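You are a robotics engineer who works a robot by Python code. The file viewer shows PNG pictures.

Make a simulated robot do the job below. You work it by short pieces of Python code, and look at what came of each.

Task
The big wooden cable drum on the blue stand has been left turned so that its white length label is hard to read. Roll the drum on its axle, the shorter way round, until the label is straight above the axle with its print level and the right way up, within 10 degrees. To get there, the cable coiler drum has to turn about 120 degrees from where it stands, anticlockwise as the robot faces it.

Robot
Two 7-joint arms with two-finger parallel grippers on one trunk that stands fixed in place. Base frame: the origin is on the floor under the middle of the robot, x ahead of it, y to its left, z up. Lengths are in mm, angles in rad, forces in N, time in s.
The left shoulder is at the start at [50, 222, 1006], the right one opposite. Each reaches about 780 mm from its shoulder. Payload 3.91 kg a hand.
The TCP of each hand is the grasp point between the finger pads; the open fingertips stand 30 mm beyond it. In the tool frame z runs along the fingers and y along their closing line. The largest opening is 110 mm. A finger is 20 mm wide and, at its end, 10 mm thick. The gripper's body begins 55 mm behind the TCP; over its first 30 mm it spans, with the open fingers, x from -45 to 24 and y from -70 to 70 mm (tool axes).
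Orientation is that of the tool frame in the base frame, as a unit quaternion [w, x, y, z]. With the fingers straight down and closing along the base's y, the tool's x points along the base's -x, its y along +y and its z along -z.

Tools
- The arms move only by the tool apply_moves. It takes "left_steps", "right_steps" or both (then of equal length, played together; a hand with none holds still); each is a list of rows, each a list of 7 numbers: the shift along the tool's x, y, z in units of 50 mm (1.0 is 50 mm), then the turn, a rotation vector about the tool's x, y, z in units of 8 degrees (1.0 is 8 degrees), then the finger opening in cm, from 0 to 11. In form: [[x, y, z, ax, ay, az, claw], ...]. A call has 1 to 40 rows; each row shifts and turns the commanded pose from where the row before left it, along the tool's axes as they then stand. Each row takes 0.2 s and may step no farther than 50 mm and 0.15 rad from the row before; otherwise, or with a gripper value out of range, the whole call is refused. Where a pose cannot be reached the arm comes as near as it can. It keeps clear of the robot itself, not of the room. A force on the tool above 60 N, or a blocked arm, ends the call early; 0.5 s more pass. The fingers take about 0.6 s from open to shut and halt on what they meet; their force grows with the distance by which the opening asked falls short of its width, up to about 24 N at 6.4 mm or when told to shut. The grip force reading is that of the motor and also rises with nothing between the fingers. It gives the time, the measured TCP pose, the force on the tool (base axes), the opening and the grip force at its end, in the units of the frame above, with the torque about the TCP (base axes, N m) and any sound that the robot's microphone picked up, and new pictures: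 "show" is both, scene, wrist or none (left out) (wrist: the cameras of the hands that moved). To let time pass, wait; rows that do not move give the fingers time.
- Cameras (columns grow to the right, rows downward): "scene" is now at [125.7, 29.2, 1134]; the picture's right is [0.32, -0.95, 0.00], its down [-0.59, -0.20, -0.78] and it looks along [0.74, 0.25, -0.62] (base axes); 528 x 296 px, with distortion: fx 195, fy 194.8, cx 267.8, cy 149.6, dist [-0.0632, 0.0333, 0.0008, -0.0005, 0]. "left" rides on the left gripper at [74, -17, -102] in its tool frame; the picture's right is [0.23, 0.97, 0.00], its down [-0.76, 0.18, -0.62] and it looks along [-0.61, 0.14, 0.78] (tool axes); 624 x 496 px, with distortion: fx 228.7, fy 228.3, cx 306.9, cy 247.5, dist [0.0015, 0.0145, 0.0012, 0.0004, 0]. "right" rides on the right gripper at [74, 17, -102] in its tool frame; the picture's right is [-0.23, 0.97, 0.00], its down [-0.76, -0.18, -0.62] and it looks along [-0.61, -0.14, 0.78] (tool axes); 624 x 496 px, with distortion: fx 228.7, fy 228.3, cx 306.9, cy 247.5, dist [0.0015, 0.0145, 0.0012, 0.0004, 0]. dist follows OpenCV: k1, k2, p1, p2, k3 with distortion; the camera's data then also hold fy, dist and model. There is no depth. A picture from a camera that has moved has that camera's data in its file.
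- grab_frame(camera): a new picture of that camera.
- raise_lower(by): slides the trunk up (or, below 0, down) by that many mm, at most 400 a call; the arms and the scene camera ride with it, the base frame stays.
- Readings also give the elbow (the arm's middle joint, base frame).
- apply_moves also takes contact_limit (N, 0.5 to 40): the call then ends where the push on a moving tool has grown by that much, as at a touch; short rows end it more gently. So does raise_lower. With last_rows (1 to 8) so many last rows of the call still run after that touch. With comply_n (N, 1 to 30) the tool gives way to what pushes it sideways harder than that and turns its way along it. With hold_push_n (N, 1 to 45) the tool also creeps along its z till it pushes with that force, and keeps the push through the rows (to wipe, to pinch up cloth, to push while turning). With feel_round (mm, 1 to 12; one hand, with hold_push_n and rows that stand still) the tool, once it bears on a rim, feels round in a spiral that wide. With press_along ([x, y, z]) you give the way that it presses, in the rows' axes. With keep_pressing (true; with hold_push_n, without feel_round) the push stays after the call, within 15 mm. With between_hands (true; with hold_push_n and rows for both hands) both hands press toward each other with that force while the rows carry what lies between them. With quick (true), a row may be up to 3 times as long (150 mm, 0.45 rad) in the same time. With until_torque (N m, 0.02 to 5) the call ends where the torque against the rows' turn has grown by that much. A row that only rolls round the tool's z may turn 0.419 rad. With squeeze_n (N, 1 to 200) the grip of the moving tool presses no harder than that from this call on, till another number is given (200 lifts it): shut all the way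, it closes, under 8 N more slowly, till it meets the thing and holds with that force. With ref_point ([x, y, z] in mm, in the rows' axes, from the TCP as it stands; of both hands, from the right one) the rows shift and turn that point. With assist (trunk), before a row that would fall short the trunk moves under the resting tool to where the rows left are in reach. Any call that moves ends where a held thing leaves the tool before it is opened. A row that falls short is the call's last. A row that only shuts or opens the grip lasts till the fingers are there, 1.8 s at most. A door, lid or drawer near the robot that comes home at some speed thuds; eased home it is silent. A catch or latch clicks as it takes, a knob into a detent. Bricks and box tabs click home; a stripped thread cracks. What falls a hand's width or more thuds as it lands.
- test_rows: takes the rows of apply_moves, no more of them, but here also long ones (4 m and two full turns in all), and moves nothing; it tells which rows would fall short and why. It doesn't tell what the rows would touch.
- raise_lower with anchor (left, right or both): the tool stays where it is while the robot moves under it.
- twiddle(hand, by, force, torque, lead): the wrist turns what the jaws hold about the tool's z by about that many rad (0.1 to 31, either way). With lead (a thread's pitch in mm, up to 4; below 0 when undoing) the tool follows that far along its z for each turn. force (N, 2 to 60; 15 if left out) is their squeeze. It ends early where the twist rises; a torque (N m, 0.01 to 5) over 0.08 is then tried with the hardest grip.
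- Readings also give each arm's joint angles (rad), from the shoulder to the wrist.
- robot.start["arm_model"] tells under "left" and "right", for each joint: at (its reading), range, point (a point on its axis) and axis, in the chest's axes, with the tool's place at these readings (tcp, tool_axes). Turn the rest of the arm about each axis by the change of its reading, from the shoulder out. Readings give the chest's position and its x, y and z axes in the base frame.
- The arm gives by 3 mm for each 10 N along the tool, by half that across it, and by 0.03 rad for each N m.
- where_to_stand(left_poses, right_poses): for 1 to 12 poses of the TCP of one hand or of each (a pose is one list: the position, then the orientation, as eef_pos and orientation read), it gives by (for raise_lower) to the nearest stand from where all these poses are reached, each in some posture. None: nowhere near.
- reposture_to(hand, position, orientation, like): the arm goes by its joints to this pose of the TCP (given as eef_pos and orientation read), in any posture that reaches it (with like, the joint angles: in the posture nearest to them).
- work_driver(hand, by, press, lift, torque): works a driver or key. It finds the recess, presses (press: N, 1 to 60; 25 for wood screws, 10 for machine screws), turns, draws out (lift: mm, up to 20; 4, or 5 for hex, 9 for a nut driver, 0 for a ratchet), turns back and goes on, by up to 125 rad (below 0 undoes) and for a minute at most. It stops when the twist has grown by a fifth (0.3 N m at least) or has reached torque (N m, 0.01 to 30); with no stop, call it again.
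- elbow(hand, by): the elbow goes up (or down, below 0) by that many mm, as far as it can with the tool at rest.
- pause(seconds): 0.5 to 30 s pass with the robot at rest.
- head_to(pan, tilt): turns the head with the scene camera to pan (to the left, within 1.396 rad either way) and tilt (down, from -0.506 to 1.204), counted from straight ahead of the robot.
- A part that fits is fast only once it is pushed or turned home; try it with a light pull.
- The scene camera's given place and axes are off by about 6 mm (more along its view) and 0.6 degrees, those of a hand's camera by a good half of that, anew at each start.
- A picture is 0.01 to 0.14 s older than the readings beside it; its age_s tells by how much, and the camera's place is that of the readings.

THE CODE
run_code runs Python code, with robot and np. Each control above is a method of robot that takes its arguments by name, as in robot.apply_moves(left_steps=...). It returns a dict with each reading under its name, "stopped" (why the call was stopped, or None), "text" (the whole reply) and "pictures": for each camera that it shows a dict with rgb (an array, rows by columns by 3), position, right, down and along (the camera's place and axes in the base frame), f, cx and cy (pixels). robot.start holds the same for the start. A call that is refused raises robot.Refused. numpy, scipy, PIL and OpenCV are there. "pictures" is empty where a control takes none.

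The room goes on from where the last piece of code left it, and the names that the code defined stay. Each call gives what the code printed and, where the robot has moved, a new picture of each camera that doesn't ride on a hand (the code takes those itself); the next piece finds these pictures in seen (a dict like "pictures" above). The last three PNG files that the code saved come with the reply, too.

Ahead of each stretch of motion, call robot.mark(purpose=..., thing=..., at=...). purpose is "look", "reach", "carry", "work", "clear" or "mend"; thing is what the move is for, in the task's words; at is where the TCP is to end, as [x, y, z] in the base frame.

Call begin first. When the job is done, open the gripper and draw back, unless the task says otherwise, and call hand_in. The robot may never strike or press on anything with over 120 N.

Request:
begin()

```text
The code runs in /workdir/runs/start0.
time_s: 0.0
left_eef_pos: [317.4, 360.9, 910.9]
left_orientation: [0.0, 0.0, 1.0, -0.001]
left_contact_force: [-0.4, -0.3, -0.5]
left_torque: [0.0, -0.02, -0.01]
left_finger_gap: 110.1
left_finger_force: 0.0
left_joint angles: [0.042, 1.908, 0.127, 2.142, 1.944, -1.527, 0.578]
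left_elbow: [64.8, 503.3, 1105.0]
right_eef_pos: [340.7, 22.2, 925.0]
right_orientation: [0.0, 0.0, 1.0, 0.0]
right_contact_force: [0.0, -0.6, 0.2]
right_torque: [-0.01, 0.01, -0.01]
right_finger_gap: 109.8
right_finger_force: 0.1
right_joint angles: [1.897, 0.213, -1.536, 1.801, -1.236, 1.597, -1.545]
right_elbow: [329.4, -267.0, 1099.8]
trunk travel left (down, up): [-248.0, 235.0]
chest position: [-0.1, -0.9, 1004.7]
chest axes: [[1.0, 0.0, 0.0], [0.0, 1.0, 0.0], [0.0, 0.0, 1.0]]
head pan, tilt: [0.328, 0.674]
at 0 s; pictures: scene
```

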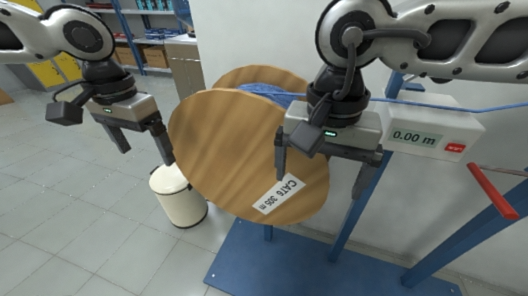

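```python
from PIL import Image
import json
print(robot.start.keys())
print(robot.start['arm_model'])
P={}
for c in ['scene','left','right']:
    r=robot.grab_frame(camera=c)
    p=r['pictures'][c]; P[c]=p
    print(c,{k:v for k,v in p.items() if k!='rgb'})
    im=Image.fromarray(p['rgb']); s=3 if c=='scene' else 2
    im.resize((im.width*s,im.height*s),Image.LANCZOS).save(f'{c}0.png')
```

```text
dict_keys(['stopped', 'text', 'time_s', 'left_eef_pos', 'left_orientation', 'left_contact_force', 'left_torque', 'left_finger_gap', 'left_finger_force', 'left_joint angles', 'left_elbow', 'right_eef_pos', 'right_orientation', 'right_contact_force', 'right_torque', 'right_finger_gap', 'right_finger_force', 'right_joint angles', 'right_elbow', 'trunk travel left (down, up)', 'chest position', 'chest axes', 'head pan, tilt', 'pictures', 'arm_model'])
{'left': {'at': [0.04154, 1.90695, 0.12776, 2.14169, 1.94517, -1.52786, 0.57753], 'range': [[-1.15192, 2.96706], [-0.40143, 2.56563], [-2.56563, 2.56563], [0.03491, 2.51327], [-2.86234, 2.86234], [-2.00713, 2.00713], [-3.00197, 3.00197]], 'point': [[50.0, 157.8, 0.0], [50.0, 222.2, 0.0], [48.8, 306.5, 29.4], [65.6, 502.3, 101.3], [153.2, 467.5, 104.7], [317.1, 360.7, 96.4], [317.1, 360.6, 41.4]], 'axis': [[0.0, -1.0, 0.0], [0.9991, 0.0, 0.0416], [0.0137, -0.944, -0.3296], [0.1662, 0.3272, -0.9302], [-0.8371, 0.5454, 0.0423], [-0.5459, -0.8378, 0.0008], [-0.0001, 0.0011, 1.0]], 'slides': [False, False, False, False, False, False, False], 'tcp': [317.2, 360.5, -93.6], 'tool_axes': [[-1.0, -0.0001, -0.0001], [-0.0001, 1.0, -0.0011], [0.0001, -0.0011, -1.0]]}, 'right': {'at': [1.89682, 0.21345, -1.53606, 1.80135, -1.23639, 1.59645, -1.54392], 'range': [[-1.15192, 2.96706], [-0.40143, 2.56563], [-2.56563, 2.56563], [0.03491, 2.51327], [-2.86234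, 2.86234], [-2.00713, 2.00713], [-3.00197, 3.00197]], 'point': [[50.0, -157.8, 0.0], [50.0, -222.2, 0.0], [132.7, -241.2, 27.9], [329.3, -265.7, 95.2], [345.7, -173.3, 104.2], [340.4, 22.4, 109.4], [340.4, 22.4, 54.4]], 'axis': [[0.0, -1.0, 0.0], [0.3203, 0.0, -0.9473], [0.9258, -0.2118, 0.313], [-0.327, -0.034, 0.9444], [-0.0271, 0.9993, 0.0265], [-0.9996, -0.0271, 0.0004], [-0.0004, 0.0008, -1.0]], 'slides': [False, False, False, False, False, False, False], 'tcp': [340.3, 22.5, -80.6], 'tool_axes': [[-1.0, -0.0002, 0.0004], [-0.0002, 1.0, 0.0008], [-0.0004, 0.0008, -1.0]]}}
scene {'position': array([ 125.7,   29.2, 1134. ]), 'right': array([ 0.323 , -0.9464,  0.    ]), 'down': array([-0.5902, -0.2014, -0.7818]), 'along': array([ 0.7399,  0.2525, -0.6236]), 'f': 195.0, 'cx': 267.8, 'cy': 149.6, 'fy': 194.8, 'dist': array([-0.0632,  0.0333,  0.0008, -0.0005,  0.    ]), 'model': 'radial', 'age_s': 0.03}
left {'position': array([ 243.8,  342. , 1012.6]), 'right': array([-0.2268,  0.9739, -0.0015]), 'down': array([0.7615, 0.1783, 0.6232]), 'along': array([ 0.6072,  0.1402, -0.7821]), 'f': 228.7, 'cx': 306.9, 'cy': 247.5, 'fy': 228.3, 'dist': array([0.0015, 0.0145, 0.0012, 0.0004, 0.    ]), 'model': 'radial', 'age_s': 0.031}
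right {'position': array([ 266.5,   39.5, 1025.8]), 'right': array([2.270e-01, 9.739e-01, 5.000e-04]), 'down': array([ 0.761 , -0.1777,  0.6239]), 'along': array([ 0.6077, -0.1412, -0.7814]), 'f': 228.7, 'cx': 306.9, 'cy': 247.5, 'fy': 228.3, 'dist': array([0.0015, 0.0145, 0.0012, 0.0004, 0.    ]), 'model': 'radial', 'age_s': 0.031}
at 0 s; pictures: scene0.png, left0.png, right0.png
```

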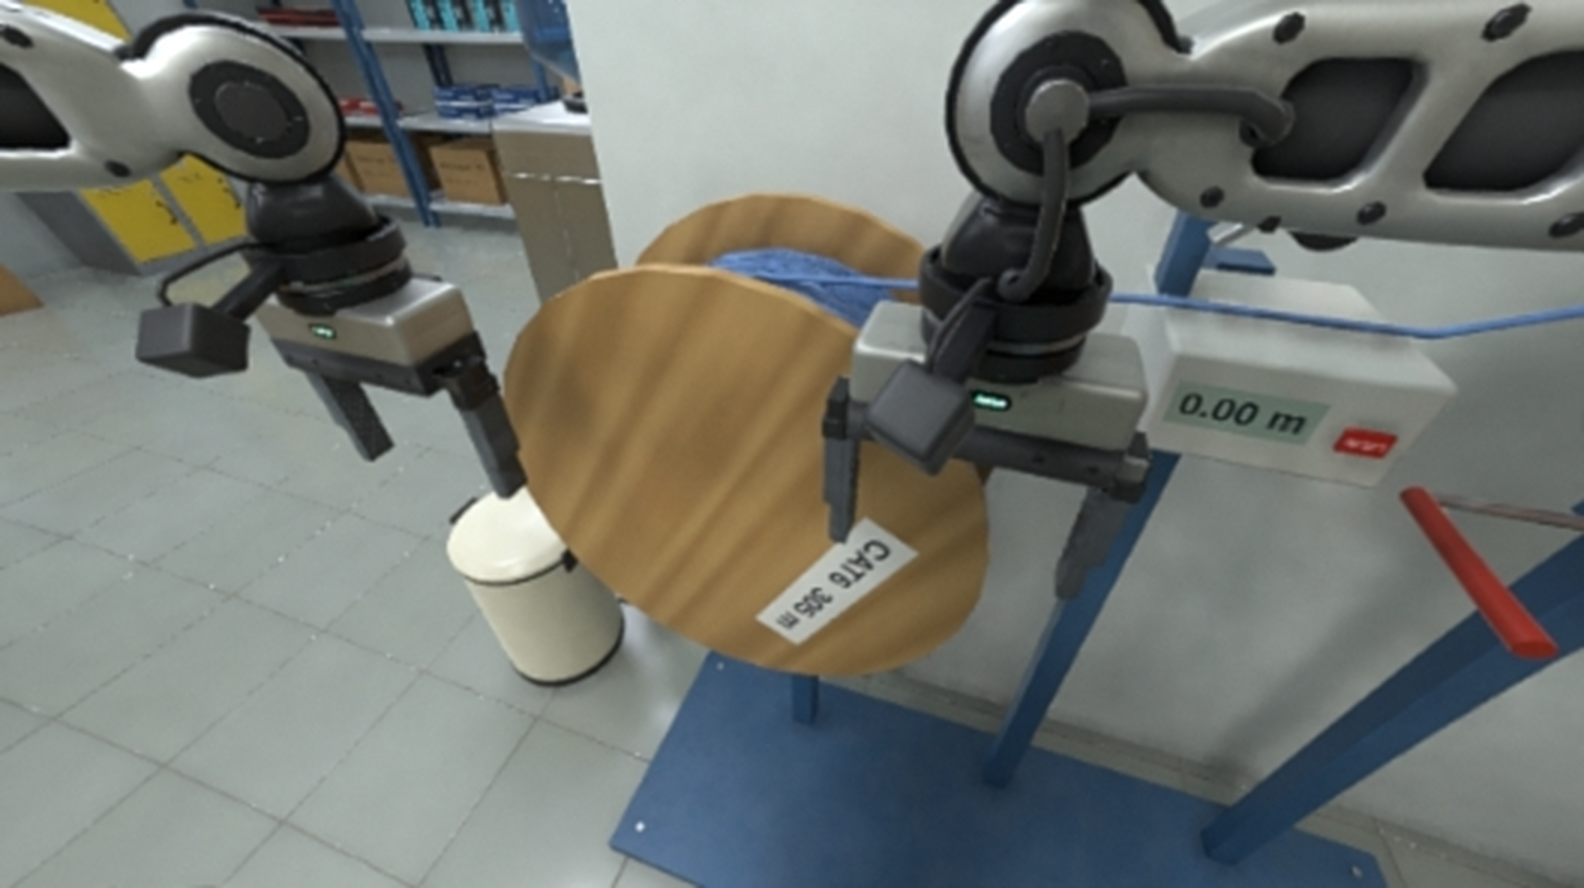

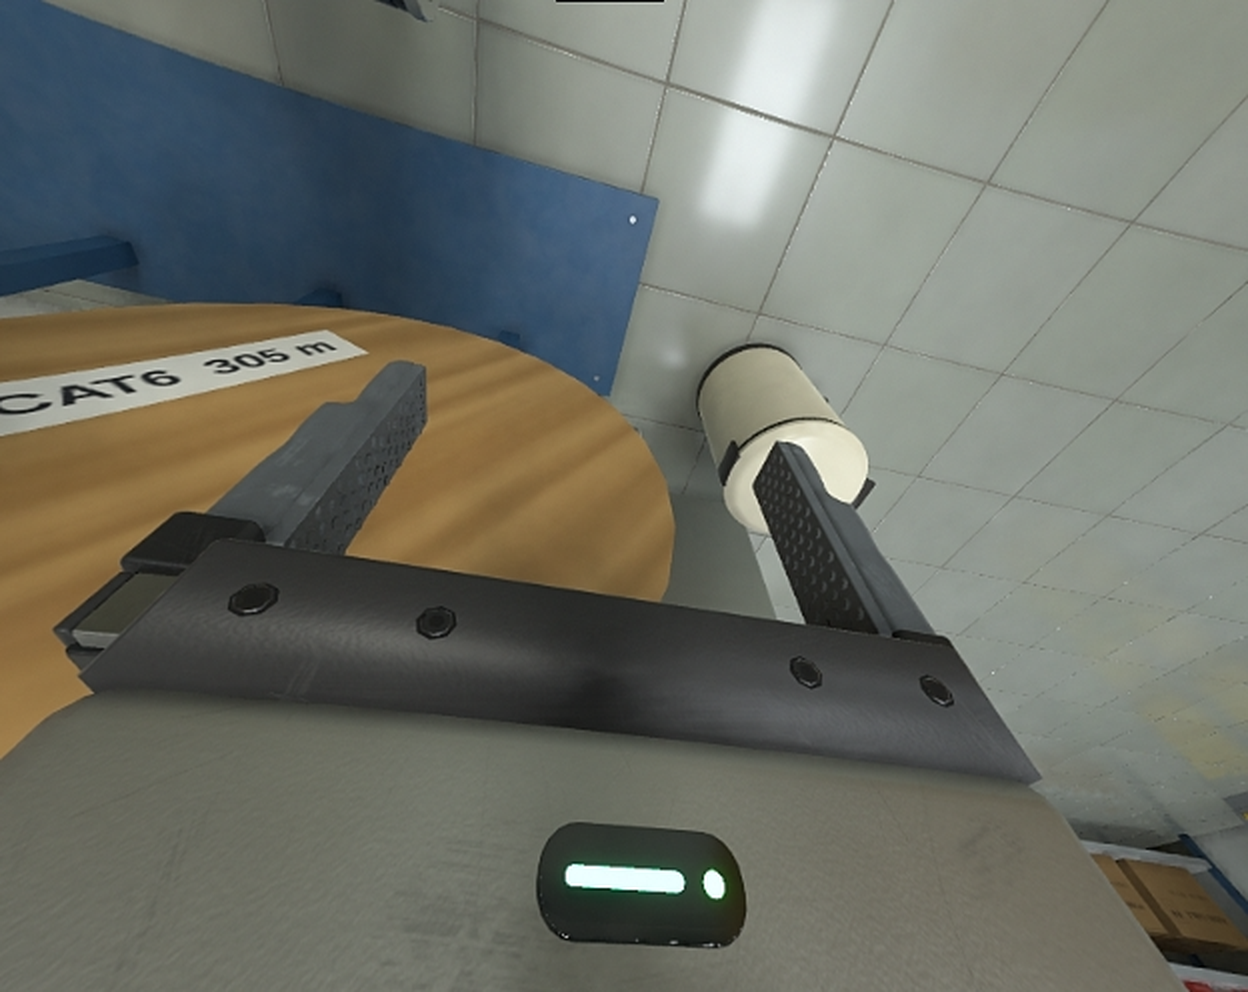

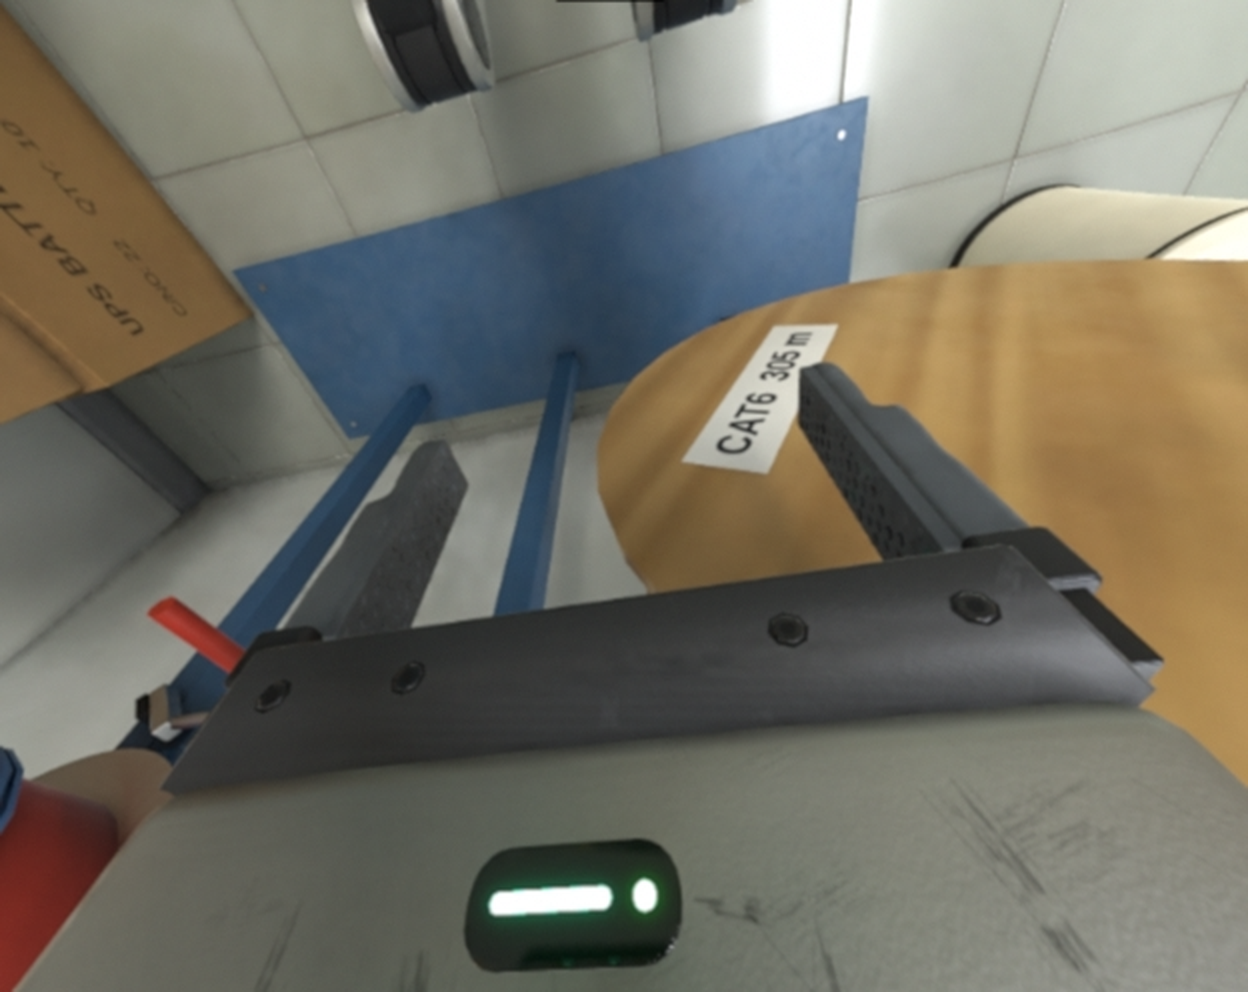

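```python
import cv2
from scipy.optimize import least_squares
from scipy.spatial.transform import Rotation as Rot
def K(p): return np.array([[p['f'],0,p['cx']],[0,p['fy'],p['cy']],[0,0,1.]])
def Rm(p): return np.array([p['right'],p['down'],p['along']])
def ray(p,uv):
    uv=np.array(uv,float).reshape(-1,1,2)
    n=cv2.undistortPointsIter(uv,K(p),np.array(p['dist']),None,None,(3,100,1e-9)).reshape(-1,2)
    d=np.c_[n,np.ones(len(n))]@Rm(p)
    return d/np.linalg.norm(d,axis=1)[:,None]
def proj(p,X):
    X=np.array(X,float).reshape(-1,3)
    c=(X-p['position'])@Rm(p).T
    return cv2.projectPoints(c,np.zeros(3),np.zeros(3),K(p),np.array(p['dist']))[0].reshape(-1,2)
def tri(obs):
    A=np.zeros((3,3));b=np.zeros(3)
    for p,uv in obs:
        d=ray(p,uv)[0];M=np.eye(3)-np.outer(d,d);A+=M;b+=M@p['position']
    X=np.linalg.solve(A,b)
    return X,[np.round(proj(p,X)[0]-uv,1) for p,uv in obs]
def u(xy,s): return (np.array(xy,float)+.5)/s-.5
S,L,R=P['scene'],P['left'],P['right']
cor={'tl':[(S,u((917,554),3)),(R,u((683,461),2))],
'bl':[(S,u((866,518),3)),(R,u((768,473),2))],
'tr':[(S,u((798,644),3)),(R,u((774,325),2)),(L,u((329,331),2))],
'br':[(S,u((756,617),3)),(R,u((838,324),2)),(L,u((368,352),2))]}
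for k,o in cor.items(): print(k,*tri(o))
im=Image.fromarray(S['rgb']).crop((150,50,350,240)).resize((1400,1330),Image.BICUBIC); im.save('a.png')
im=Image.fromarray(S['rgb']).crop((330,40,528,240)).resize((1188,1200),Image.BICUBIC); im.save('b.png')
```

```text
tl [410.30978648  43.47002613 821.99359169] [array([-0.3, -0. ]), array([-0.5,  0.2])]
bl [405.7925378   80.98653938 850.35561789] [array([-0.2, -0.2]), array([-0.6, -0.2])]
tr [424.58556769 141.02440606 634.45996291] [array([-1.1,  1.4]), array([-0.4,  1.7]), array([-0.9,  1.2])]
br [423.16339043 182.45534476 661.65732577] [array([-1. ,  1.3]), array([-0.5,  1. ]), array([-0.9,  1.8])]
at 0 s; pictures: a.png, b.png
```

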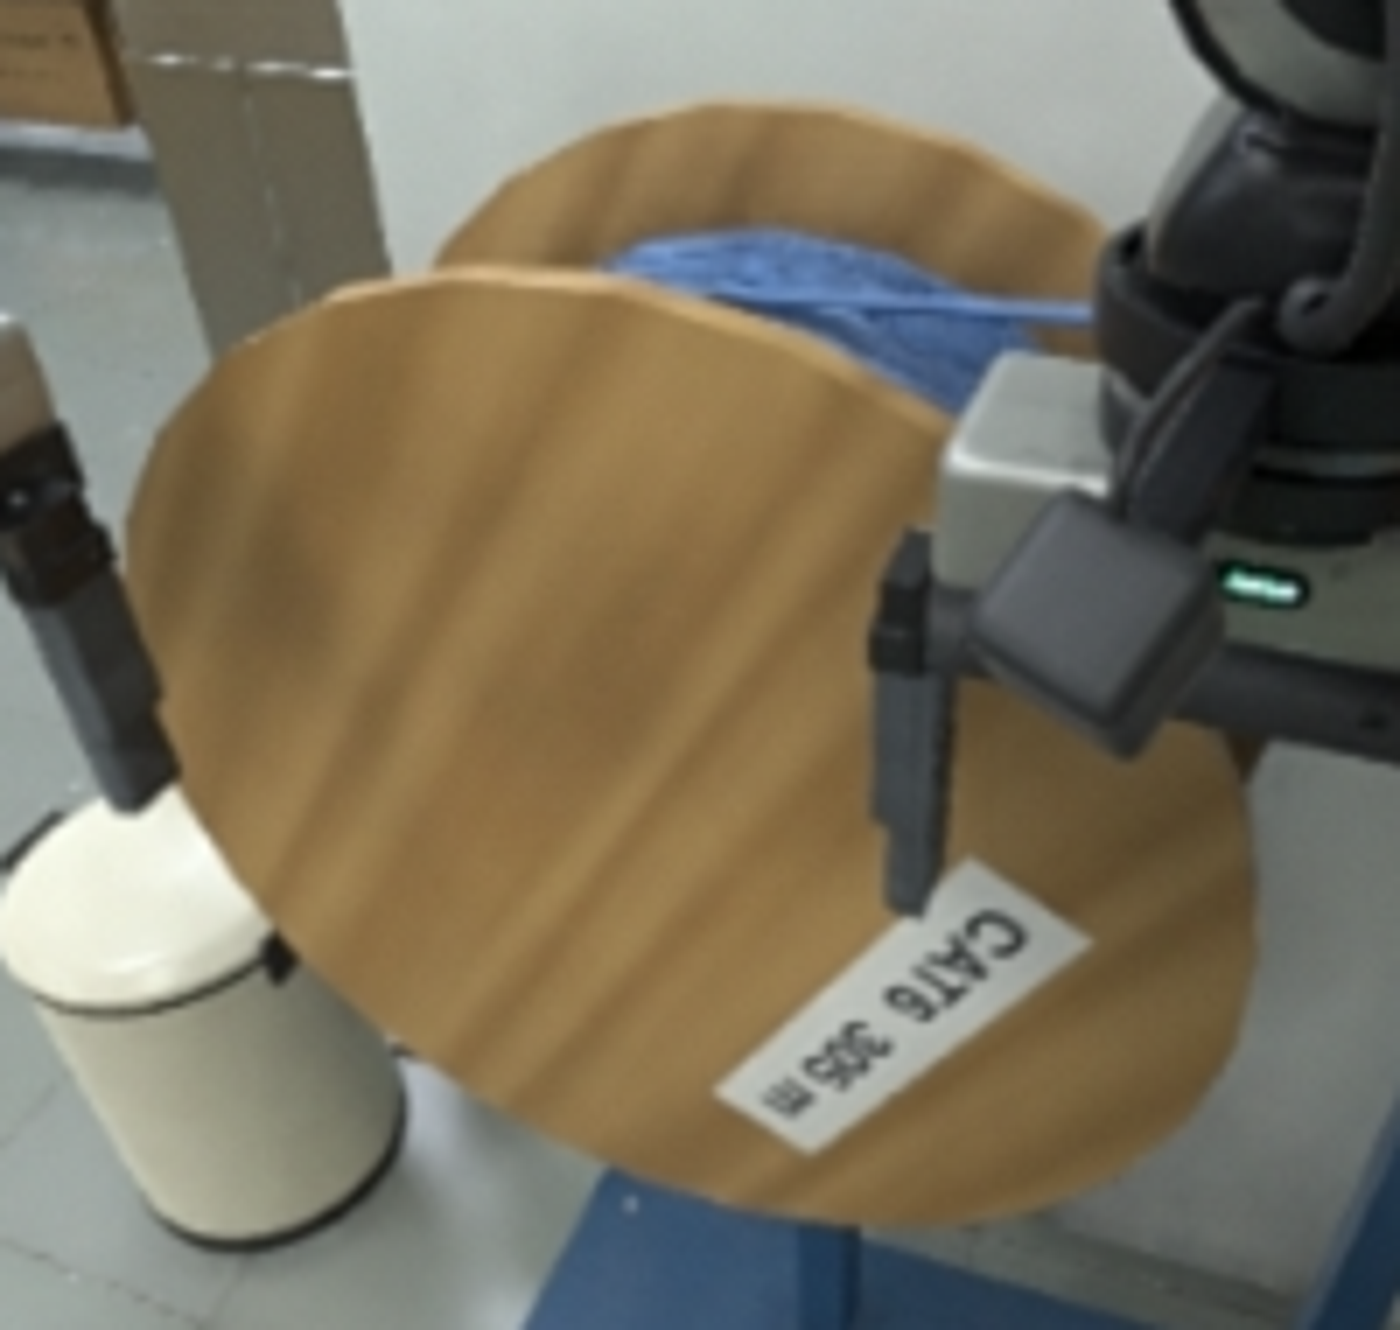

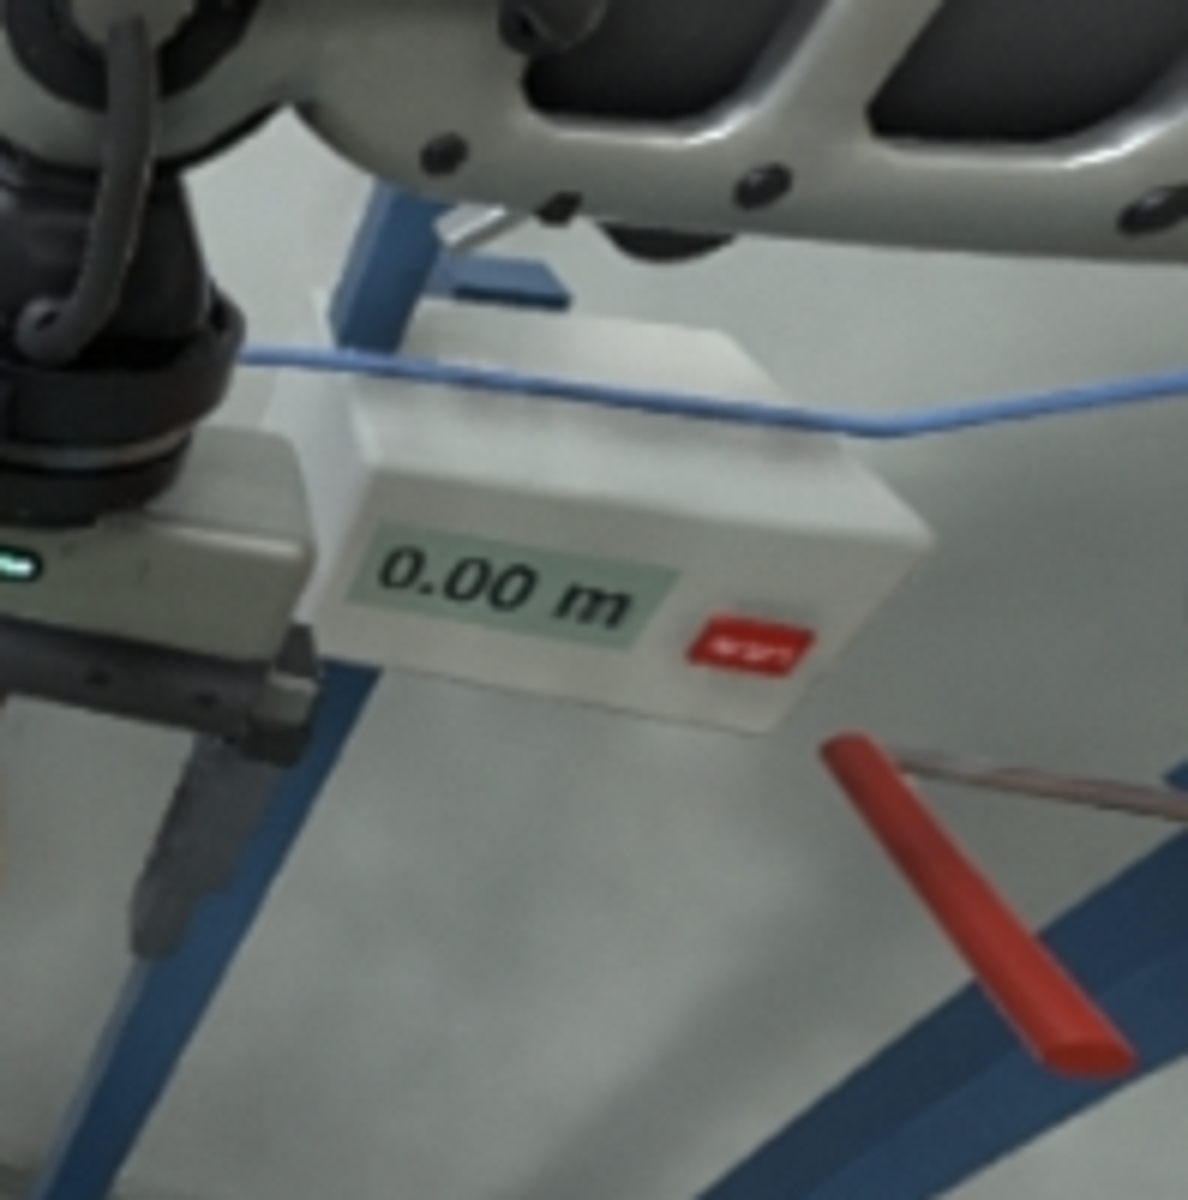

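```python
from scipy.ndimage import map_coordinates, gaussian_filter
def wood(p):
    a=p['rgb'].astype(float); return (a[...,0]-a[...,2])/(a.sum(2)/3+10)
def refine(p,pts,cen,w=3):
    W=gaussian_filter(wood(p),0.6); out=[]
    pts=np.array(pts,float)
    for i,q in enumerate(pts):
        t=pts[min(i+1,len(pts)-1)]-pts[max(i-1,0)]; n=np.array([t[1],-t[0]]);n/=np.linalg.norm(n)
        if n@(q-cen)<0:n=-n
        s=np.linspace(-w,w,61); v=map_coordinates(W,[q[1]+s*n[1],q[0]+s*n[0]],order=1)
        g=-np.gradient(v); g=np.clip(g-0.4*g.max(),0,None)
        out.append(q+n*(g@s)/g.sum())
    return np.array(out)
sl=u([(205,830),(250,898),(330,985),(400,1045),(520,1120),(620,1168),(760,1212),(900,1225),(1050,1205),(1160,1145),(1240,1040),(1257,900),(1250,820)],7)+[150,50]
sl2=u([(130,520),(160,430),(200,380),(280,322)],7)+[150,50]
st=u([(450,281),(600,289),(700,317),(830,366),(930,428)],7)+[150,50]
rl=u([(640,580),(612,525),(597,460),(606,418),(630,380),(680,342),(750,308),(830,286),(900,273),(950,267),(1050,262),(1150,260),(1230,261)],2)
ll=u([(20,317),(100,308),(200,302),(300,305),(400,317),(480,337),(550,364),(600,395),(640,437),(665,480),(675,530),(668,585)],2)
rimS=np.r_[refine(S,sl,np.array([250,150.]),2),refine(S,sl2,np.array([250,150.]),2),st]
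rimR=refine(R,rl,np.array([500,250.]));rimL=refine(L,ll,np.array([150,260.]))
def pert(p,d):
    q=dict(p);Rr=Rot.from_rotvec(d[3:]).as_matrix()
    q['position']=p['position']+d[:3]
    for k in['right','down','along']:q[k]=Rr@p[k]
    return q
def frame(yaw):
    a=np.array([np.cos(yaw),np.sin(yaw),0]); l=np.array([-np.sin(yaw),np.cos(yaw),0]); return a,l,np.array([0,0,1.])
def onplane(p,uv,C,a):
    d=ray(p,uv);t=((C-p['position'])@a)/(d@a);return p['position']+d*t[:,None]
extra=[[(0,u((640,826),3)),(1,u((632,219),2)),(2,u((841,134),2))],
       [(0,u((720,665),3)),(1,u((597,378),2))],
       [(0,u((1357,871),3)),(2,u((353,425),2))],
       [(0,u((611,844),3)),(1,u((658,199),2)),(2,u((868,97),2))]]
E0=[tri([([S,L,R][i],uv) for i,uv in e])[0] for e in extra];print(E0)
def model(x):
    C=x[:3];yaw,rad,th,rl_,w,h=x[3:9]
    a,l,z=frame(yaw)
    up=np.cos(th)*z+np.sin(th)*l; rt=np.sin(th)*z-np.cos(th)*l
    c=C+rl_*up
    return C,a,l,z,rad,{'tl':c-w/2*rt+h/2*up,'bl':c-w/2*rt-h/2*up,'tr':c+w/2*rt+h/2*up,'br':c+w/2*rt-h/2*up}
def cdist(cam,pts,circ):
    c=((circ-cam['position'])@Rm(cam).T); ok=(c[:,2]>0)&(np.hypot(c[:,0],c[:,1])/np.abs(c[:,2])<2)
    pc=proj(cam,circ); r=[]
    for q in pts:
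        d=np.linalg.norm(pc-q,axis=1)+1e5*(~ok);i=d.argmin();t=pc[(i+1)%len(pc)]-pc[i-1];t/=np.linalg.norm(t);e=q-pc[i];r.append(t[0]*e[1]-t[1]*e[0])
    return r
ang=np.linspace(0,2*np.pi,720,endpoint=False)
def res(x):
    C,a,l,z,rad,cs=model(x)
    cams=[pert(p,x[9+6*i:15+6*i]) for i,p in enumerate([S,L,R])]
    circ=C+rad*(np.outer(np.cos(ang),z)+np.outer(np.sin(ang),l));r=[]
    for cam,pts in zip(cams,[rimS,rimL,rimR]): r+=list(np.array(cdist(cam,pts,circ))/0.6)
    for k,o in cor.items():
        for p,uv in o:
            i=0 if p is S else 1 if p is L else 2
            r+=list((proj(cams[i],cs[k])[0]-uv)/0.5)
    for j,e in enumerate(extra):
        X=x[27+3*j:30+3*j]
        for i,uv in e: r+=list((proj(cams[i],X)[0]-uv)/0.5)
        r.append((X[2]-10)/8)
    for i,sc in enumerate([1,.6,.6]):
        r+=list(x[9+6*i:12+6*i]/(4*sc))+list(x[12+6*i:15+6*i]/(0.007*sc))
    return np.array(r)
x0=np.r_[415,220,810,0,230,-2.1,130,210,48,np.zeros(18),np.ravel(E0)]
f=least_squares(res,x0,x_scale='jac');X=f.x
np.set_printoptions(suppress=True,precision=3,linewidth=150)
sd=np.sqrt(np.diag(np.linalg.inv(f.jac.T@f.jac)))
print(X[:9],sd[:9],np.degrees(X[[3,5]]),X[9:27].reshape(3,6),X[27:].reshape(-1,3),f.cost,len(f.fun),sep='\n')
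print(f.fun)
```

```text
[array([359.68450491, 395.79141849,  75.10642102]), array([672.08899558, 398.27041176,  66.36368389]), array([ 624.39934431, -623.80740183,  161.16038821]), array([322.99654734, 432.13754325,  67.59006204])]
[428.9   208.1   780.294  -0.01  219.15   -2.089 109.973 197.946  48.77 ]
[2.251 1.832 2.227 0.003 1.493 0.004 0.924 1.638 0.676]
[  -0.544 -119.707]
[[-7.975  0.73   6.262 -0.004  0.003 -0.003]
 [ 0.433  1.096  0.743  0.005 -0.007 -0.001]
 [ 2.438 -1.359 -4.006 -0.005 -0.005  0.003]]
[[ 369.605  409.135   15.823]
 [ 698.134  409.714   12.537]
 [ 694.182 -739.94    11.372]
 [ 330.349  447.256   11.473]]
35.017369115636434
109
[-0.592 -0.548  0.572  0.319 -0.163  0.336  0.207 -0.01  -0.181 -0.89  -0.549 -0.724  1.099  0.054 -0.299 -0.923  0.156 -0.27   0.359 -0.226  0.811
  0.099 -0.211  0.003  0.432 -0.236  0.297 -0.318 -0.161  0.114 -0.557  0.026  0.039  0.186  2.806 -1.678 -1.13  -0.693  1.343  0.127 -0.199 -0.565
 -0.752  1.943 -0.622  2.156 -2.019  0.256 -0.605 -0.079  0.117 -0.049 -0.152 -0.807 -0.004 -0.275 -0.516  1.134  0.925 -1.528 -0.921  0.68  -0.07
  0.155  0.566  1.257  0.987  0.441  0.411  0.538  0.085 -0.093  0.125  0.728  0.533  0.065  0.388 -0.049  0.317  0.148  0.201  0.352  0.137  0.172
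 -1.053 -0.263 -0.21   0.992 -0.891 -0.756  0.184 -1.994  0.183  1.566 -0.6    0.495 -0.424  0.181  0.457  0.31   1.201 -1.657 -0.241  1.016 -0.566
 -1.669 -1.198 -1.223  0.658]
at 0 s; pictures: none, as the robot has not moved
```

```python
C,a,l,z,rad,cs=model(X)
Sc,Lc,Rc=[pert(p,X[9+6*i:15+6*i]) for i,p in enumerate([S,L,R])]
def polar(Q): 
    d=np.atleast_2d(Q)-C; return np.c_[d@a,np.hypot(d@l,d@z),np.degrees(np.arctan2(d@l,d@z))]
def ca(pts): return u(pts,7)+[150,50]
back=ca([(470,266),(600,270),(700,297),(830,347),(930,405)])
for t in [0,8,12,16,20,25]: print(t,polar(onplane(Sc,back,C+t*a,a))[:,1])
rear=ca([(445,255),(510,185),(600,135),(720,108),(850,113),(970,152),(1090,222)])
for t in [150,180,200,220,250]: print('rear',t,polar(onplane(Sc,rear,C+t*a,a))[:,1])
wind=ca([(610,262),(650,238),(750,229),(850,240),(930,275),(1030,330)])
for t in [150,180,200,220]: print('wind',t,polar(onplane(Sc,wind,C+t*a,a))[:,1])
cab=np.r_[ca([(720,296),(900,305),(1090,313)]),u([(245,353),(380,362),(880,428)],6)+[330,40]]
for t in [50,80,100,120]: print('cable',t,onplane(Sc,cab,C+t*a,a)[:,1:].round().tolist(),polar(onplane(Sc,cab,C+t*a,a))[:3,1:].round().tolist())
zz=np.array([0,0,1.])
print('posts',onplane(Sc,u([(803,722),(995,785),(1220,860)],3),np.array([0,0,12]),zz))
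print('crank',tri([(Sc,u((1535,648),3)),(Rc,u((160,606),2))]))
print(robot.test_rows.__doc__)
```

```text
0 [222.851 224.909 224.378 225.107 224.91 ]
8 [220.091 221.254 220.225 220.601 220.307]
12 [218.77  219.458 218.165 218.351 218.005]
16 [217.491 217.683 216.115 216.103 215.704]
20 [216.253 215.931 214.077 213.857 213.402]
25 [214.766 213.772 211.546 211.054 210.526]
rear 150 [212.091 217.331 221.539 225.75  229.593 230.619 231.122]
rear 180 [217.928 218.1   217.949 218.472 219.929 219.687 219.947]
rear 200 [223.291 219.831 216.44  214.126 213.692 212.44  212.502]
rear 220 [229.738 222.512 215.657 210.215 207.637 205.231 205.063]
rear 250 [241.246 228.238 215.858 205.215 198.933 194.495 193.915]
wind 150 [176.442 181.487 183.019 185.866 184.546 187.037]
wind 180 [171.967 174.885 172.536 173.074 170.553 173.053]
wind 200 [170.324 171.557 166.142 164.771 161.269 163.75 ]
wind 220 [169.795 169.149 160.291 156.68  152.029 154.465]
cable 50 [[185.0, 980.0], [129.0, 985.0], [75.0, 991.0], [-39.0, 1000.0], [-75.0, 1003.0], [-192.0, 1004.0]] [[201.0, -6.0], [219.0, -21.0], [248.0, -32.0]]
cable 80 [[198.0, 967.0], [138.0, 972.0], [79.0, 978.0], [-45.0, 989.0], [-83.0, 992.0], [-211.0, 992.0]] [[187.0, -3.0], [204.0, -20.0], [236.0, -33.0]]
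cable 100 [[207.0, 958.0], [143.0, 963.0], [82.0, 970.0], [-49.0, 981.0], [-89.0, 984.0], [-223.0, 984.0]] [[177.0, -0.0], [194.0, -19.0], [227.0, -34.0]]
cable 120 [[216.0, 949.0], [149.0, 955.0], [84.0, 961.0], [-53.0, 973.0], [-95.0, 977.0], [-235.0, 977.0]] [[169.0, 3.0], [184.0, -18.0], [219.0, -34.0]]
posts [[ 637.689  205.017   12.   ]
 [ 636.354 -164.712   12.   ]
 [ 634.905 -533.087   12.   ]]
crank (array([ 461.792, -343.578,  812.988]), [array([-0.3,  0.6]), array([-0.3,  1. ])])
None
at 0 s; pictures: none, as the robot has not moved
```

```python
AM=robot.start['arm_model']
def fk(h,q,cz=1004.7):
    m=AM[h];Rr=np.eye(3);t=np.zeros(3);pts=[]
    for i in range(7):
        p=np.array(m['point'][i]);ax=np.array(m['axis'][i]);ax/=np.linalg.norm(ax)
        pts.append(Rr@p+t)
        Ri=Rot.from_rotvec(ax*(q[i]-m['at'][i])).as_matrix()
        t=t+Rr@(p-Ri@p);Rr=Rr@Ri
    o=np.array([0,-0.9,cz])
    return Rr@np.array(m['tcp'])+t+o,Rr@np.array(m['tool_axes']).T,np.array(pts)+o
Cm=C+5.5*a
def pose(th,skew=0,r=205,sg=1):
    t=np.radians(th);ph=np.radians(th+skew)
    p=Cm+r*(np.cos(t)*z+np.sin(t)*l)
    tz=-(np.cos(ph)*z+np.sin(ph)*l);ty=sg*a
    return p,np.c_[np.cross(ty,tz),ty,tz]
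def ik(h,p,Rr,q0,cz):
    rg=np.array(AM[h]['range']);mid=rg.mean(1);hw=(rg[:,1]-rg[:,0])/2
    def r(q):
        pp,RR,_=fk(h,q,cz)
        return np.r_[pp-p,200*Rot.from_matrix(RR@Rr.T).as_rotvec(),1.0*((q-mid)/hw)**3]
    f=least_squares(r,np.clip(q0,rg[:,0]+.051,rg[:,1]-.051),bounds=(rg[:,0]+.05,rg[:,1]-.05),max_nfev=40)
    return f.x,np.linalg.norm(f.fun[:6])
def q2R(q): return Rot.from_quat([q[1],q[2],q[3],q[0]]).as_matrix()
def R2q(M): q=Rot.from_matrix(M).as_quat(); return [q[3],q[0],q[1],q[2]]
def pl(ps): return [float(v) for v in list(ps[0])+R2q(ps[1])]
for sg in[1,-1]:
  for th0,sk in [(0,0),(-15,0),(-30,0),(0,-20),(-10,-20),(-20,-20),(0,-30)]:
    r=robot.where_to_stand(left_poses=[pl(pose(th0+d,sk,sg=sg)) for d in (0,30,60,90,120)]+[pl(pose(th0+120,sk,r=265,sg=sg))])
    print(sg,th0,sk,r['text'])
```

```text
1 0 0 by: None
1 -15 0 by: None
1 -30 0 by: None
1 0 -20 by: None
1 -10 -20 by: None
1 -20 -20 by: None
1 0 -30 by: None
-1 0 0 by: None
-1 -15 0 by: None
-1 -30 0 by: None
-1 0 -20 by: None
-1 -10 -20 by: None
-1 -20 -20 by: None
-1 0 -30 by: None
at 0 s; pictures: scene
```

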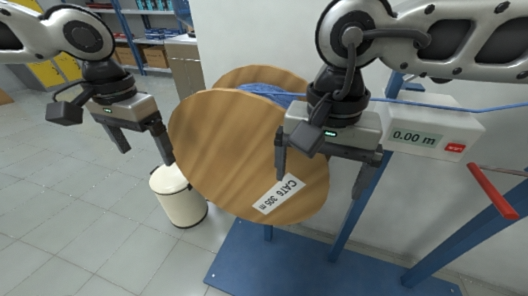

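```python
for h in ['left','right']:
  for sk in [0,-20,-35] if h=='left' else [0,-20,20]:
    out=[]
    for th in (range(-60,121,15) if h=='left' else range(-90,61,15)):
        r=robot.where_to_stand(**{h+'_poses':[pl(pose(th,sk,sg=-1))]})
        out.append((th,r.get('by')))
    print(h,sk,out)
```

```text
left 0 [(-60, None), (-45, None), (-30, 0.0), (-15, 0.0), (0, 0.0), (15, 0.0), (30, 0.0), (45, 0.0), (60, 0.0), (75, -100.0), (90, -200.0), (105, -200.0), (120, -200.0)]
left -20 [(-60, None), (-45, None), (-30, 200.0), (-15, 0.0), (0, 0.0), (15, 0.0), (30, 0.0), (45, 0.0), (60, 0.0), (75, 0.0), (90, -100.0), (105, -200.0), (120, -200.0)]
left -35 [(-60, None), (-45, None), (-30, None), (-15, 0.0), (0, 0.0), (15, 0.0), (30, 0.0), (45, 0.0), (60, 0.0), (75, 0.0), (90, -100.0), (105, -200.0), (120, -200.0)]
right 0 [(-90, 0.0), (-75, 0.0), (-60, 0.0), (-45, 0.0), (-30, 0.0), (-15, 100.0), (0, None), (15, None), (30, None), (45, None), (60, None)]
right -20 [(-90, -100.0), (-75, 0.0), (-60, 0.0), (-45, 0.0), (-30, 0.0), (-15, 100.0), (0, 100.0), (15, None), (30, None), (45, None), (60, None)]
right 20 [(-90, 0.0), (-75, 0.0), (-60, 0.0), (-45, 0.0), (-30, 100.0), (-15, 100.0), (0, None), (15, None), (30, None), (45, None), (60, None)]
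at 0 s; pictures: scene
```

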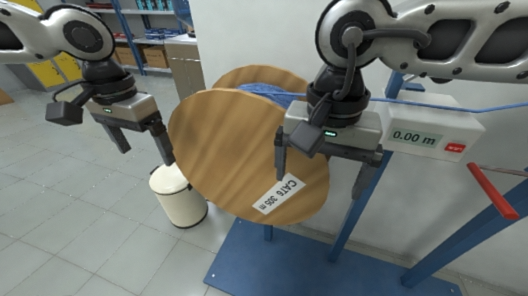

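```python
for h in ['left','right']:
  for dz in [100,0,-100,-200]:
   for sk in [0,-25]:
    q=np.array(AM[h]['at']);ok=[]
    q00,_=ik(h,*pose(0,sk,sg=-1),q,1004.7+dz)
    for rng in [range(0,131,5),range(-5,-101,-5)]:
        q=q00
        for th in rng:
            q,e=ik(h,*pose(th,sk,sg=-1),q,1004.7+dz)
            if e<1: ok.append(th)
    print(h,dz,sk,(min(ok),max(ok),len(ok)) if ok else None,q00)
```

```text
left 100 0 (-5, 50, 12) [-0.857  2.429  0.86   1.82   2.046 -1.282  2.406]
left 100 -25 (5, 65, 13) [-1.102  2.516  1.164  1.825  1.704 -1.724  2.65 ]
left 0 0 (-5, 55, 13) [-0.728  2.449  0.973  1.679  2.182 -1.528  2.34 ]
left 0 -25 (5, 75, 15) [-1.02   2.516  1.354  1.714  1.784 -1.957  2.554]
left -100 0 (0, 60, 13) [-0.703  2.516  1.167  1.419  2.223 -1.822  2.294]
left -100 -25 (15, 80, 14) [-0.745  2.516  1.267  1.608  1.928 -1.957  2.394]
left -200 0 (20, 105, 11) [-0.645  2.516  1.327  1.256  2.205 -1.957  2.268]
left -200 -25 (35, 130, 12) [-0.551  2.516  1.234  1.485  1.978 -1.957  2.235]
right 100 0 (-100, -50, 11) [ 1.753 -0.32  -1.564  1.174 -1.571  1.482 -2.952]
right 100 -25 (-95, -30, 14) [ 1.752 -0.117 -1.628  1.405 -1.571  1.042 -2.952]
right 0 0 (-100, -55, 10) [ 1.835 -0.326 -1.317  1.105 -1.571  1.688 -2.952]
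right 0 -25 (-100, -40, 13) [ 1.785 -0.135 -1.342  1.333 -1.571  1.311 -2.952]
right -100 0 (-100, -65, 8) [ 1.949 -0.35  -1.101  0.988 -1.571  1.833 -2.952]
right -100 -25 (-100, -55, 10) [ 1.87  -0.195 -1.101  1.19  -1.571  1.51  -2.952]
right -200 0 (-100, -80, 5) [ 2.094 -0.351 -0.944  0.861 -1.553  1.894 -2.952]
right -200 -25 (-100, -65, 8) [ 2.007 -0.249 -0.916  1.011 -1.571  1.619 -2.952]
at 0 s; pictures: none, as the robot has not moved
```

```python
h='left'
for sg in [-1,1]:
 for dz in [-160,-200,-240]:
   for sk in [-40,-30,30,40]:
    ok=[]
    q00,_=ik(h,*pose(50,sk,r=212,sg=sg),np.array(AM[h]['at']),1004.7+dz)
    for rng in [range(50,181,5),range(45,-41,-5)]:
        q=q00
        for th in rng:
            q,e=ik(h,*pose(th,sk,r=212,sg=sg),q,1004.7+dz)
            if e<1: ok.append(th)
    print(sg,dz,sk,(min(ok),max(ok),len(ok)) if ok else None,q00)
for sg in[1,-1]:
  for th0,sk in [(20,-30),(30,-30),(40,-30),(50,-30),(40,-40),(50,-40),(-10,30),(0,30),(10,30),(20,30),(-10,40),(0,40)]:
    r=robot.where_to_stand(left_poses=[pl(pose(th0+d,sk,r=212,sg=sg)) for d in (0,30,60,90,120)])
    print(sg,th0,sk,r['text'])
```

```text
-1 -160 -40 (30, 150, 16) [-0.5    2.294  0.721  1.243  2.323 -1.798  1.782]
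-1 -160 -30 (25, 85, 13) [-0.506  2.263  0.684  1.186  2.469 -1.786  1.733]
-1 -160 30 (-40, 85, 26) [ 1.214  1.061 -0.478  1.072  2.532 -1.892  2.099]
-1 -160 40 (-40, 90, 27) [ 1.025  0.968 -0.187  1.1    2.528 -1.862  2.174]
-1 -200 -40 (40, 180, 22) [-0.521  2.357  0.796  1.091  2.325 -1.915  1.758]
-1 -200 -30 (35, 160, 19) [-0.552  2.313  0.814  1.034  2.445 -1.919  1.745]
-1 -200 30 (-40, 115, 32) [ 1.387  1.033 -0.556  0.998  2.535 -1.921  2.17 ]
-1 -200 40 (-40, 160, 41) [ 1.198  0.994 -0.328  1.047  2.582 -1.849  2.217]
-1 -240 -40 (55, 180, 19) [-0.458  2.516  0.586  0.91   2.498 -1.957  1.627]
-1 -240 -30 (55, 180, 18) [-0.461  2.516  0.467  0.846  2.717 -1.957  1.578]
-1 -240 30 (10, 165, 23) [-1.102  2.071  1.661  0.853  2.812 -1.903  2.026]
-1 -240 40 (-40, 155, 40) [ 1.349  0.936 -0.317  0.967  2.515 -1.888  2.315]
1 -160 -40 (30, 150, 16) [-0.481  2.308  0.68   1.243  2.346 -1.784 -1.373]
1 -160 -30 (25, 85, 13) [-0.541  2.237  0.76   1.186  2.426 -1.808 -1.382]
1 -160 30 (-40, 85, 26) [ 1.186  1.033 -0.399  1.073  2.487 -1.911 -1.015]
1 -160 40 (-40, 90, 27) [ 1.014  0.929 -0.113  1.101  2.474 -1.886 -0.934]
1 -200 -40 (40, 180, 22) [-0.504  2.368  0.757  1.092  2.348 -1.903 -1.396]
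1 -200 -30 (35, 160, 19) [-0.473  2.378  0.603  1.035  2.573 -1.866 -1.472]
1 -200 30 (-40, 115, 32) [ 1.355  1.005 -0.468  0.999  2.484 -1.941 -0.942]
1 -200 40 (-40, 160, 41) [ 1.163  0.916 -0.157  1.048  2.462 -1.897 -0.854]
1 -240 -40 (55, 180, 19) [-0.457  2.516  0.585  0.91   2.499 -1.957 -1.515]
1 -240 -30 (55, 180, 18) [-0.46   2.516  0.466  0.847  2.718 -1.957 -1.564]
1 -240 30 (-10, 165, 36) [ 1.571  0.991 -0.651  0.893  2.535 -1.957 -0.917]
1 -240 40 (-40, 155, 40) [ 1.33   0.895 -0.218  0.968  2.445 -1.915 -0.79 ]
1 20 -30 by: -200.0
1 30 -30 by: -200.0
1 40 -30 by: None
1 50 -30 by: None
1 40 -40 by: -200.0
1 50 -40 by: -200.0
1 -10 30 by: -200.0
1 0 30 by: -200.0
1 10 30 by: -200.0
1 20 30 by: None
1 -10 40 by: -200.0
1 0 40 by: -200.0
-1 20 -30 by: -200.0
-1 30 -30 by: -200.0
-1 40 -30 by: None
-1 50 -30 by: None
-1 40 -40 by: -200.0
-1 50 -40 by: -200.0
-1 -10 30 by: -200.0
-1 0 30 by: -200.0
-1 10 30 by: -200.0
-1 20 30 by: None
-1 -10 40 by: -200.0
-1 0 40 by: -200.0
at 0 s; pictures: scene
```

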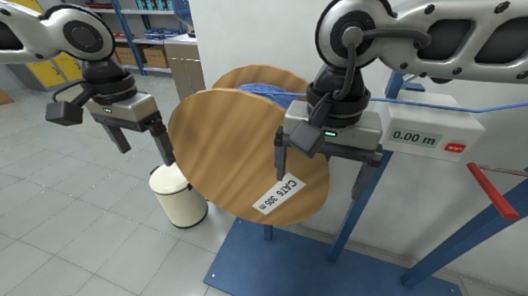

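```python
robot.mark(purpose="look",thing="room under the right arm, beside the cable drum's stand",at=[340.7,22.2,925.0])
r=robot.head_to(pan=-0.6,tilt=0.6)
S2=r['pictures']['scene'];print({k:v for k,v in S2.items() if k!='rgb'})
Image.fromarray(S2['rgb']).resize((1584,888),Image.LANCZOS).save('a.png')
```

```text
{'position': array([ 116.9,  -52.6, 1140.5]), 'right': array([-0.565, -0.825,  0.   ]), 'down': array([-0.467,  0.32 , -0.824]), 'along': array([ 0.68 , -0.466, -0.566]), 'f': 195.0, 'cx': 267.8, 'cy': 149.6, 'fy': 194.8, 'dist': array([-0.063,  0.033,  0.001, -0.001,  0.   ]), 'model': 'radial', 'age_s': 0.047}
at 2 s; pictures: scene, a.png
```

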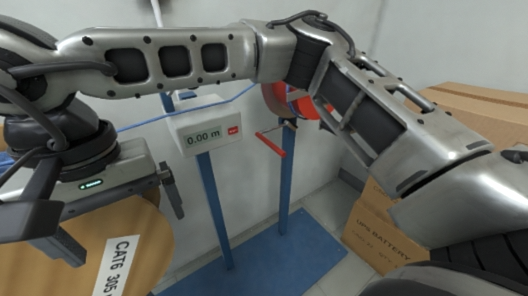

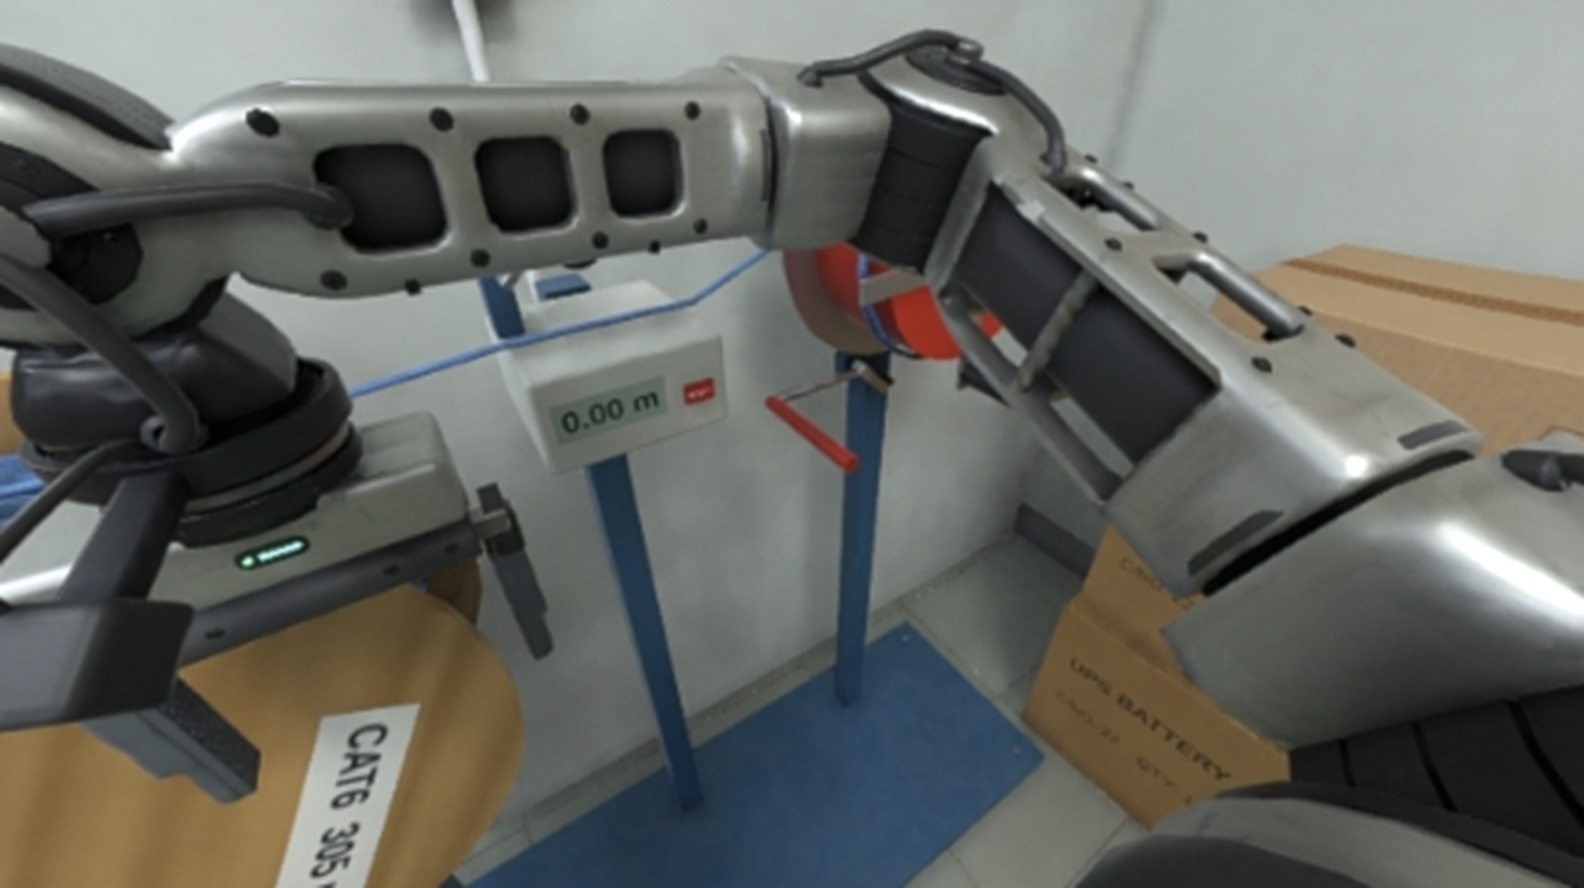

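```python
print('lever tip',tri([(S,u((1535,648),3)),(Rc,u((160,606),2)),(S2,u((851,465),3))]))
print('box tr',tri([(S,u((1455,387),3)),(S2,u((721,336),3))]))
print('box tl',tri([(S,u((1177,355),3)),(S2,u((532,388),3))]))
print('reset',tri([(S,u((1365,443),3)),(S2,u((698,392),3))]))
print('tl',tri([(S,u((917,554),3)),(S2,u((420,704),3))]),cs['tl'])
print('bl',tri([(S,u((866,518),3)),(S2,u((322,717),3))]),cs['bl'])
Lu=np.linalg.norm(np.subtract(AM['left']['point'][3],AM['left']['point'][1]));Lf=np.linalg.norm(np.subtract(AM['left']['point'][5],AM['left']['point'][3]))
print(Lu,Lf)
def need(ps,dz):
    p,M=ps;w=p-190*M[:,2]-np.array([50,221.3,1004.7+dz]);d=np.linalg.norm(w)
    b=np.arccos(np.clip((d*d+Lf*Lf-Lu*Lu)/(2*d*Lf),-1,1))
    return round(d),round(np.degrees(np.arccos(w@M[:,2]/d)-b))
for dz in[-170,-200,-220]:
  for sk in [30,35,40]:
    print(dz,sk,[need(pose(th,sk,r=211),dz) for th in range(-30,121,15)])
```

```text
lever tip (array([ 460.14 , -336.362,  816.419]), [array([5. , 2.3]), array([1.2, 1.5]), array([-1.2,  0.6])])
box tr (array([ 535.136, -253.014,  944.398]), [array([-0.4,  1.3]), array([-0.3, -0.9])])
box tl (array([529.577, -98.385, 943.271]), [array([-0.1,  0.3]), array([-0.1, -0.3])])
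reset (array([ 510.777, -217.008,  911.502]), [array([-0.1,  0.5]), array([-0.1, -0.4])])
tl (array([478.472,  46.2  , 745.91 ]), [array([-0.1,  0.4]), array([-0.1, -0.4])]) [427.325  42.361 799.675]
bl (array([472.965,  92.937, 780.507]), [array([-0.1,  0.4]), array([-0.1, -0.4])]) [427.728  84.719 823.844]
298.2634070750215 288.6638529501053
-170 30 [(512, 99), (509, 98), (508, 99), (510, 100), (515, 102), (522, 104), (531, 108), (541, 111), (551, 115), (561, 119), (570, 123)]
-170 35 [(508, 97), (505, 96), (505, 97), (508, 98), (513, 101), (520, 103), (530, 107), (539, 110), (550, 114), (559, 117), (568, 121)]
-170 40 [(504, 95), (502, 95), (502, 95), (505, 97), (510, 99), (518, 102), (527, 105), (537, 109), (547, 112), (557, 116), (565, 119)]
-200 30 [(531, 105), (529, 105), (528, 105), (528, 105), (529, 106), (532, 107), (535, 108), (539, 110), (544, 111), (549, 113), (554, 115)]
-200 35 [(528, 103), (525, 103), (524, 103), (524, 103), (526, 104), (529, 105), (532, 107), (537, 108), (541, 110), (546, 112), (551, 113)]
-200 40 [(523, 101), (521, 101), (520, 101), (521, 101), (523, 102), (525, 103), (529, 105), (533, 106), (538, 108), (543, 110), (547, 111)]
-220 30 [(545, 110), (543, 110), (541, 109), (540, 109), (539, 108), (538, 108), (538, 109), (539, 109), (540, 109), (541, 110), (543, 111)]
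-220 35 [(541, 108), (539, 108), (538, 107), (536, 107), (535, 107), (535, 107), (535, 107), (536, 107), (537, 107), (538, 108), (540, 109)]
-220 40 [(537, 106), (535, 105), (533, 105), (532, 104), (531, 104), (531, 104), (531, 105), (532, 105), (533, 105), (535, 106), (536, 107)]
at 2 s; pictures: none, as the robot has not moved
```

```python
r=robot.grab_frame(camera='scene');S2b=r['pictures']['scene'];print({k:v for k,v in S2b.items() if k!='rgb'})
print(r['text'])
g=lambda p:cv2.cvtColor(p['rgb'],cv2.COLOR_RGB2GRAY).astype(np.float32)
print(cv2.phaseCorrelate(g(S2),g(S2b)))
Image.fromarray(S2b['rgb']).resize((1584,888),Image.LANCZOS).save('a.png')
```

```text
{'position': array([ 116.9,  -52.6, 1140.5]), 'right': array([-0.565, -0.825,  0.   ]), 'down': array([-0.467,  0.32 , -0.824]), 'along': array([ 0.68 , -0.466, -0.566]), 'f': 195.0, 'cx': 267.8, 'cy': 149.6, 'fy': 194.8, 'dist': array([-0.063,  0.033,  0.001, -0.001,  0.   ]), 'model': 'radial', 'age_s': 0.047}
taken
((0.0036354499320054856, -0.010335398581872823), 0.9930885446807485)
at 2 s; pictures: a.png
```

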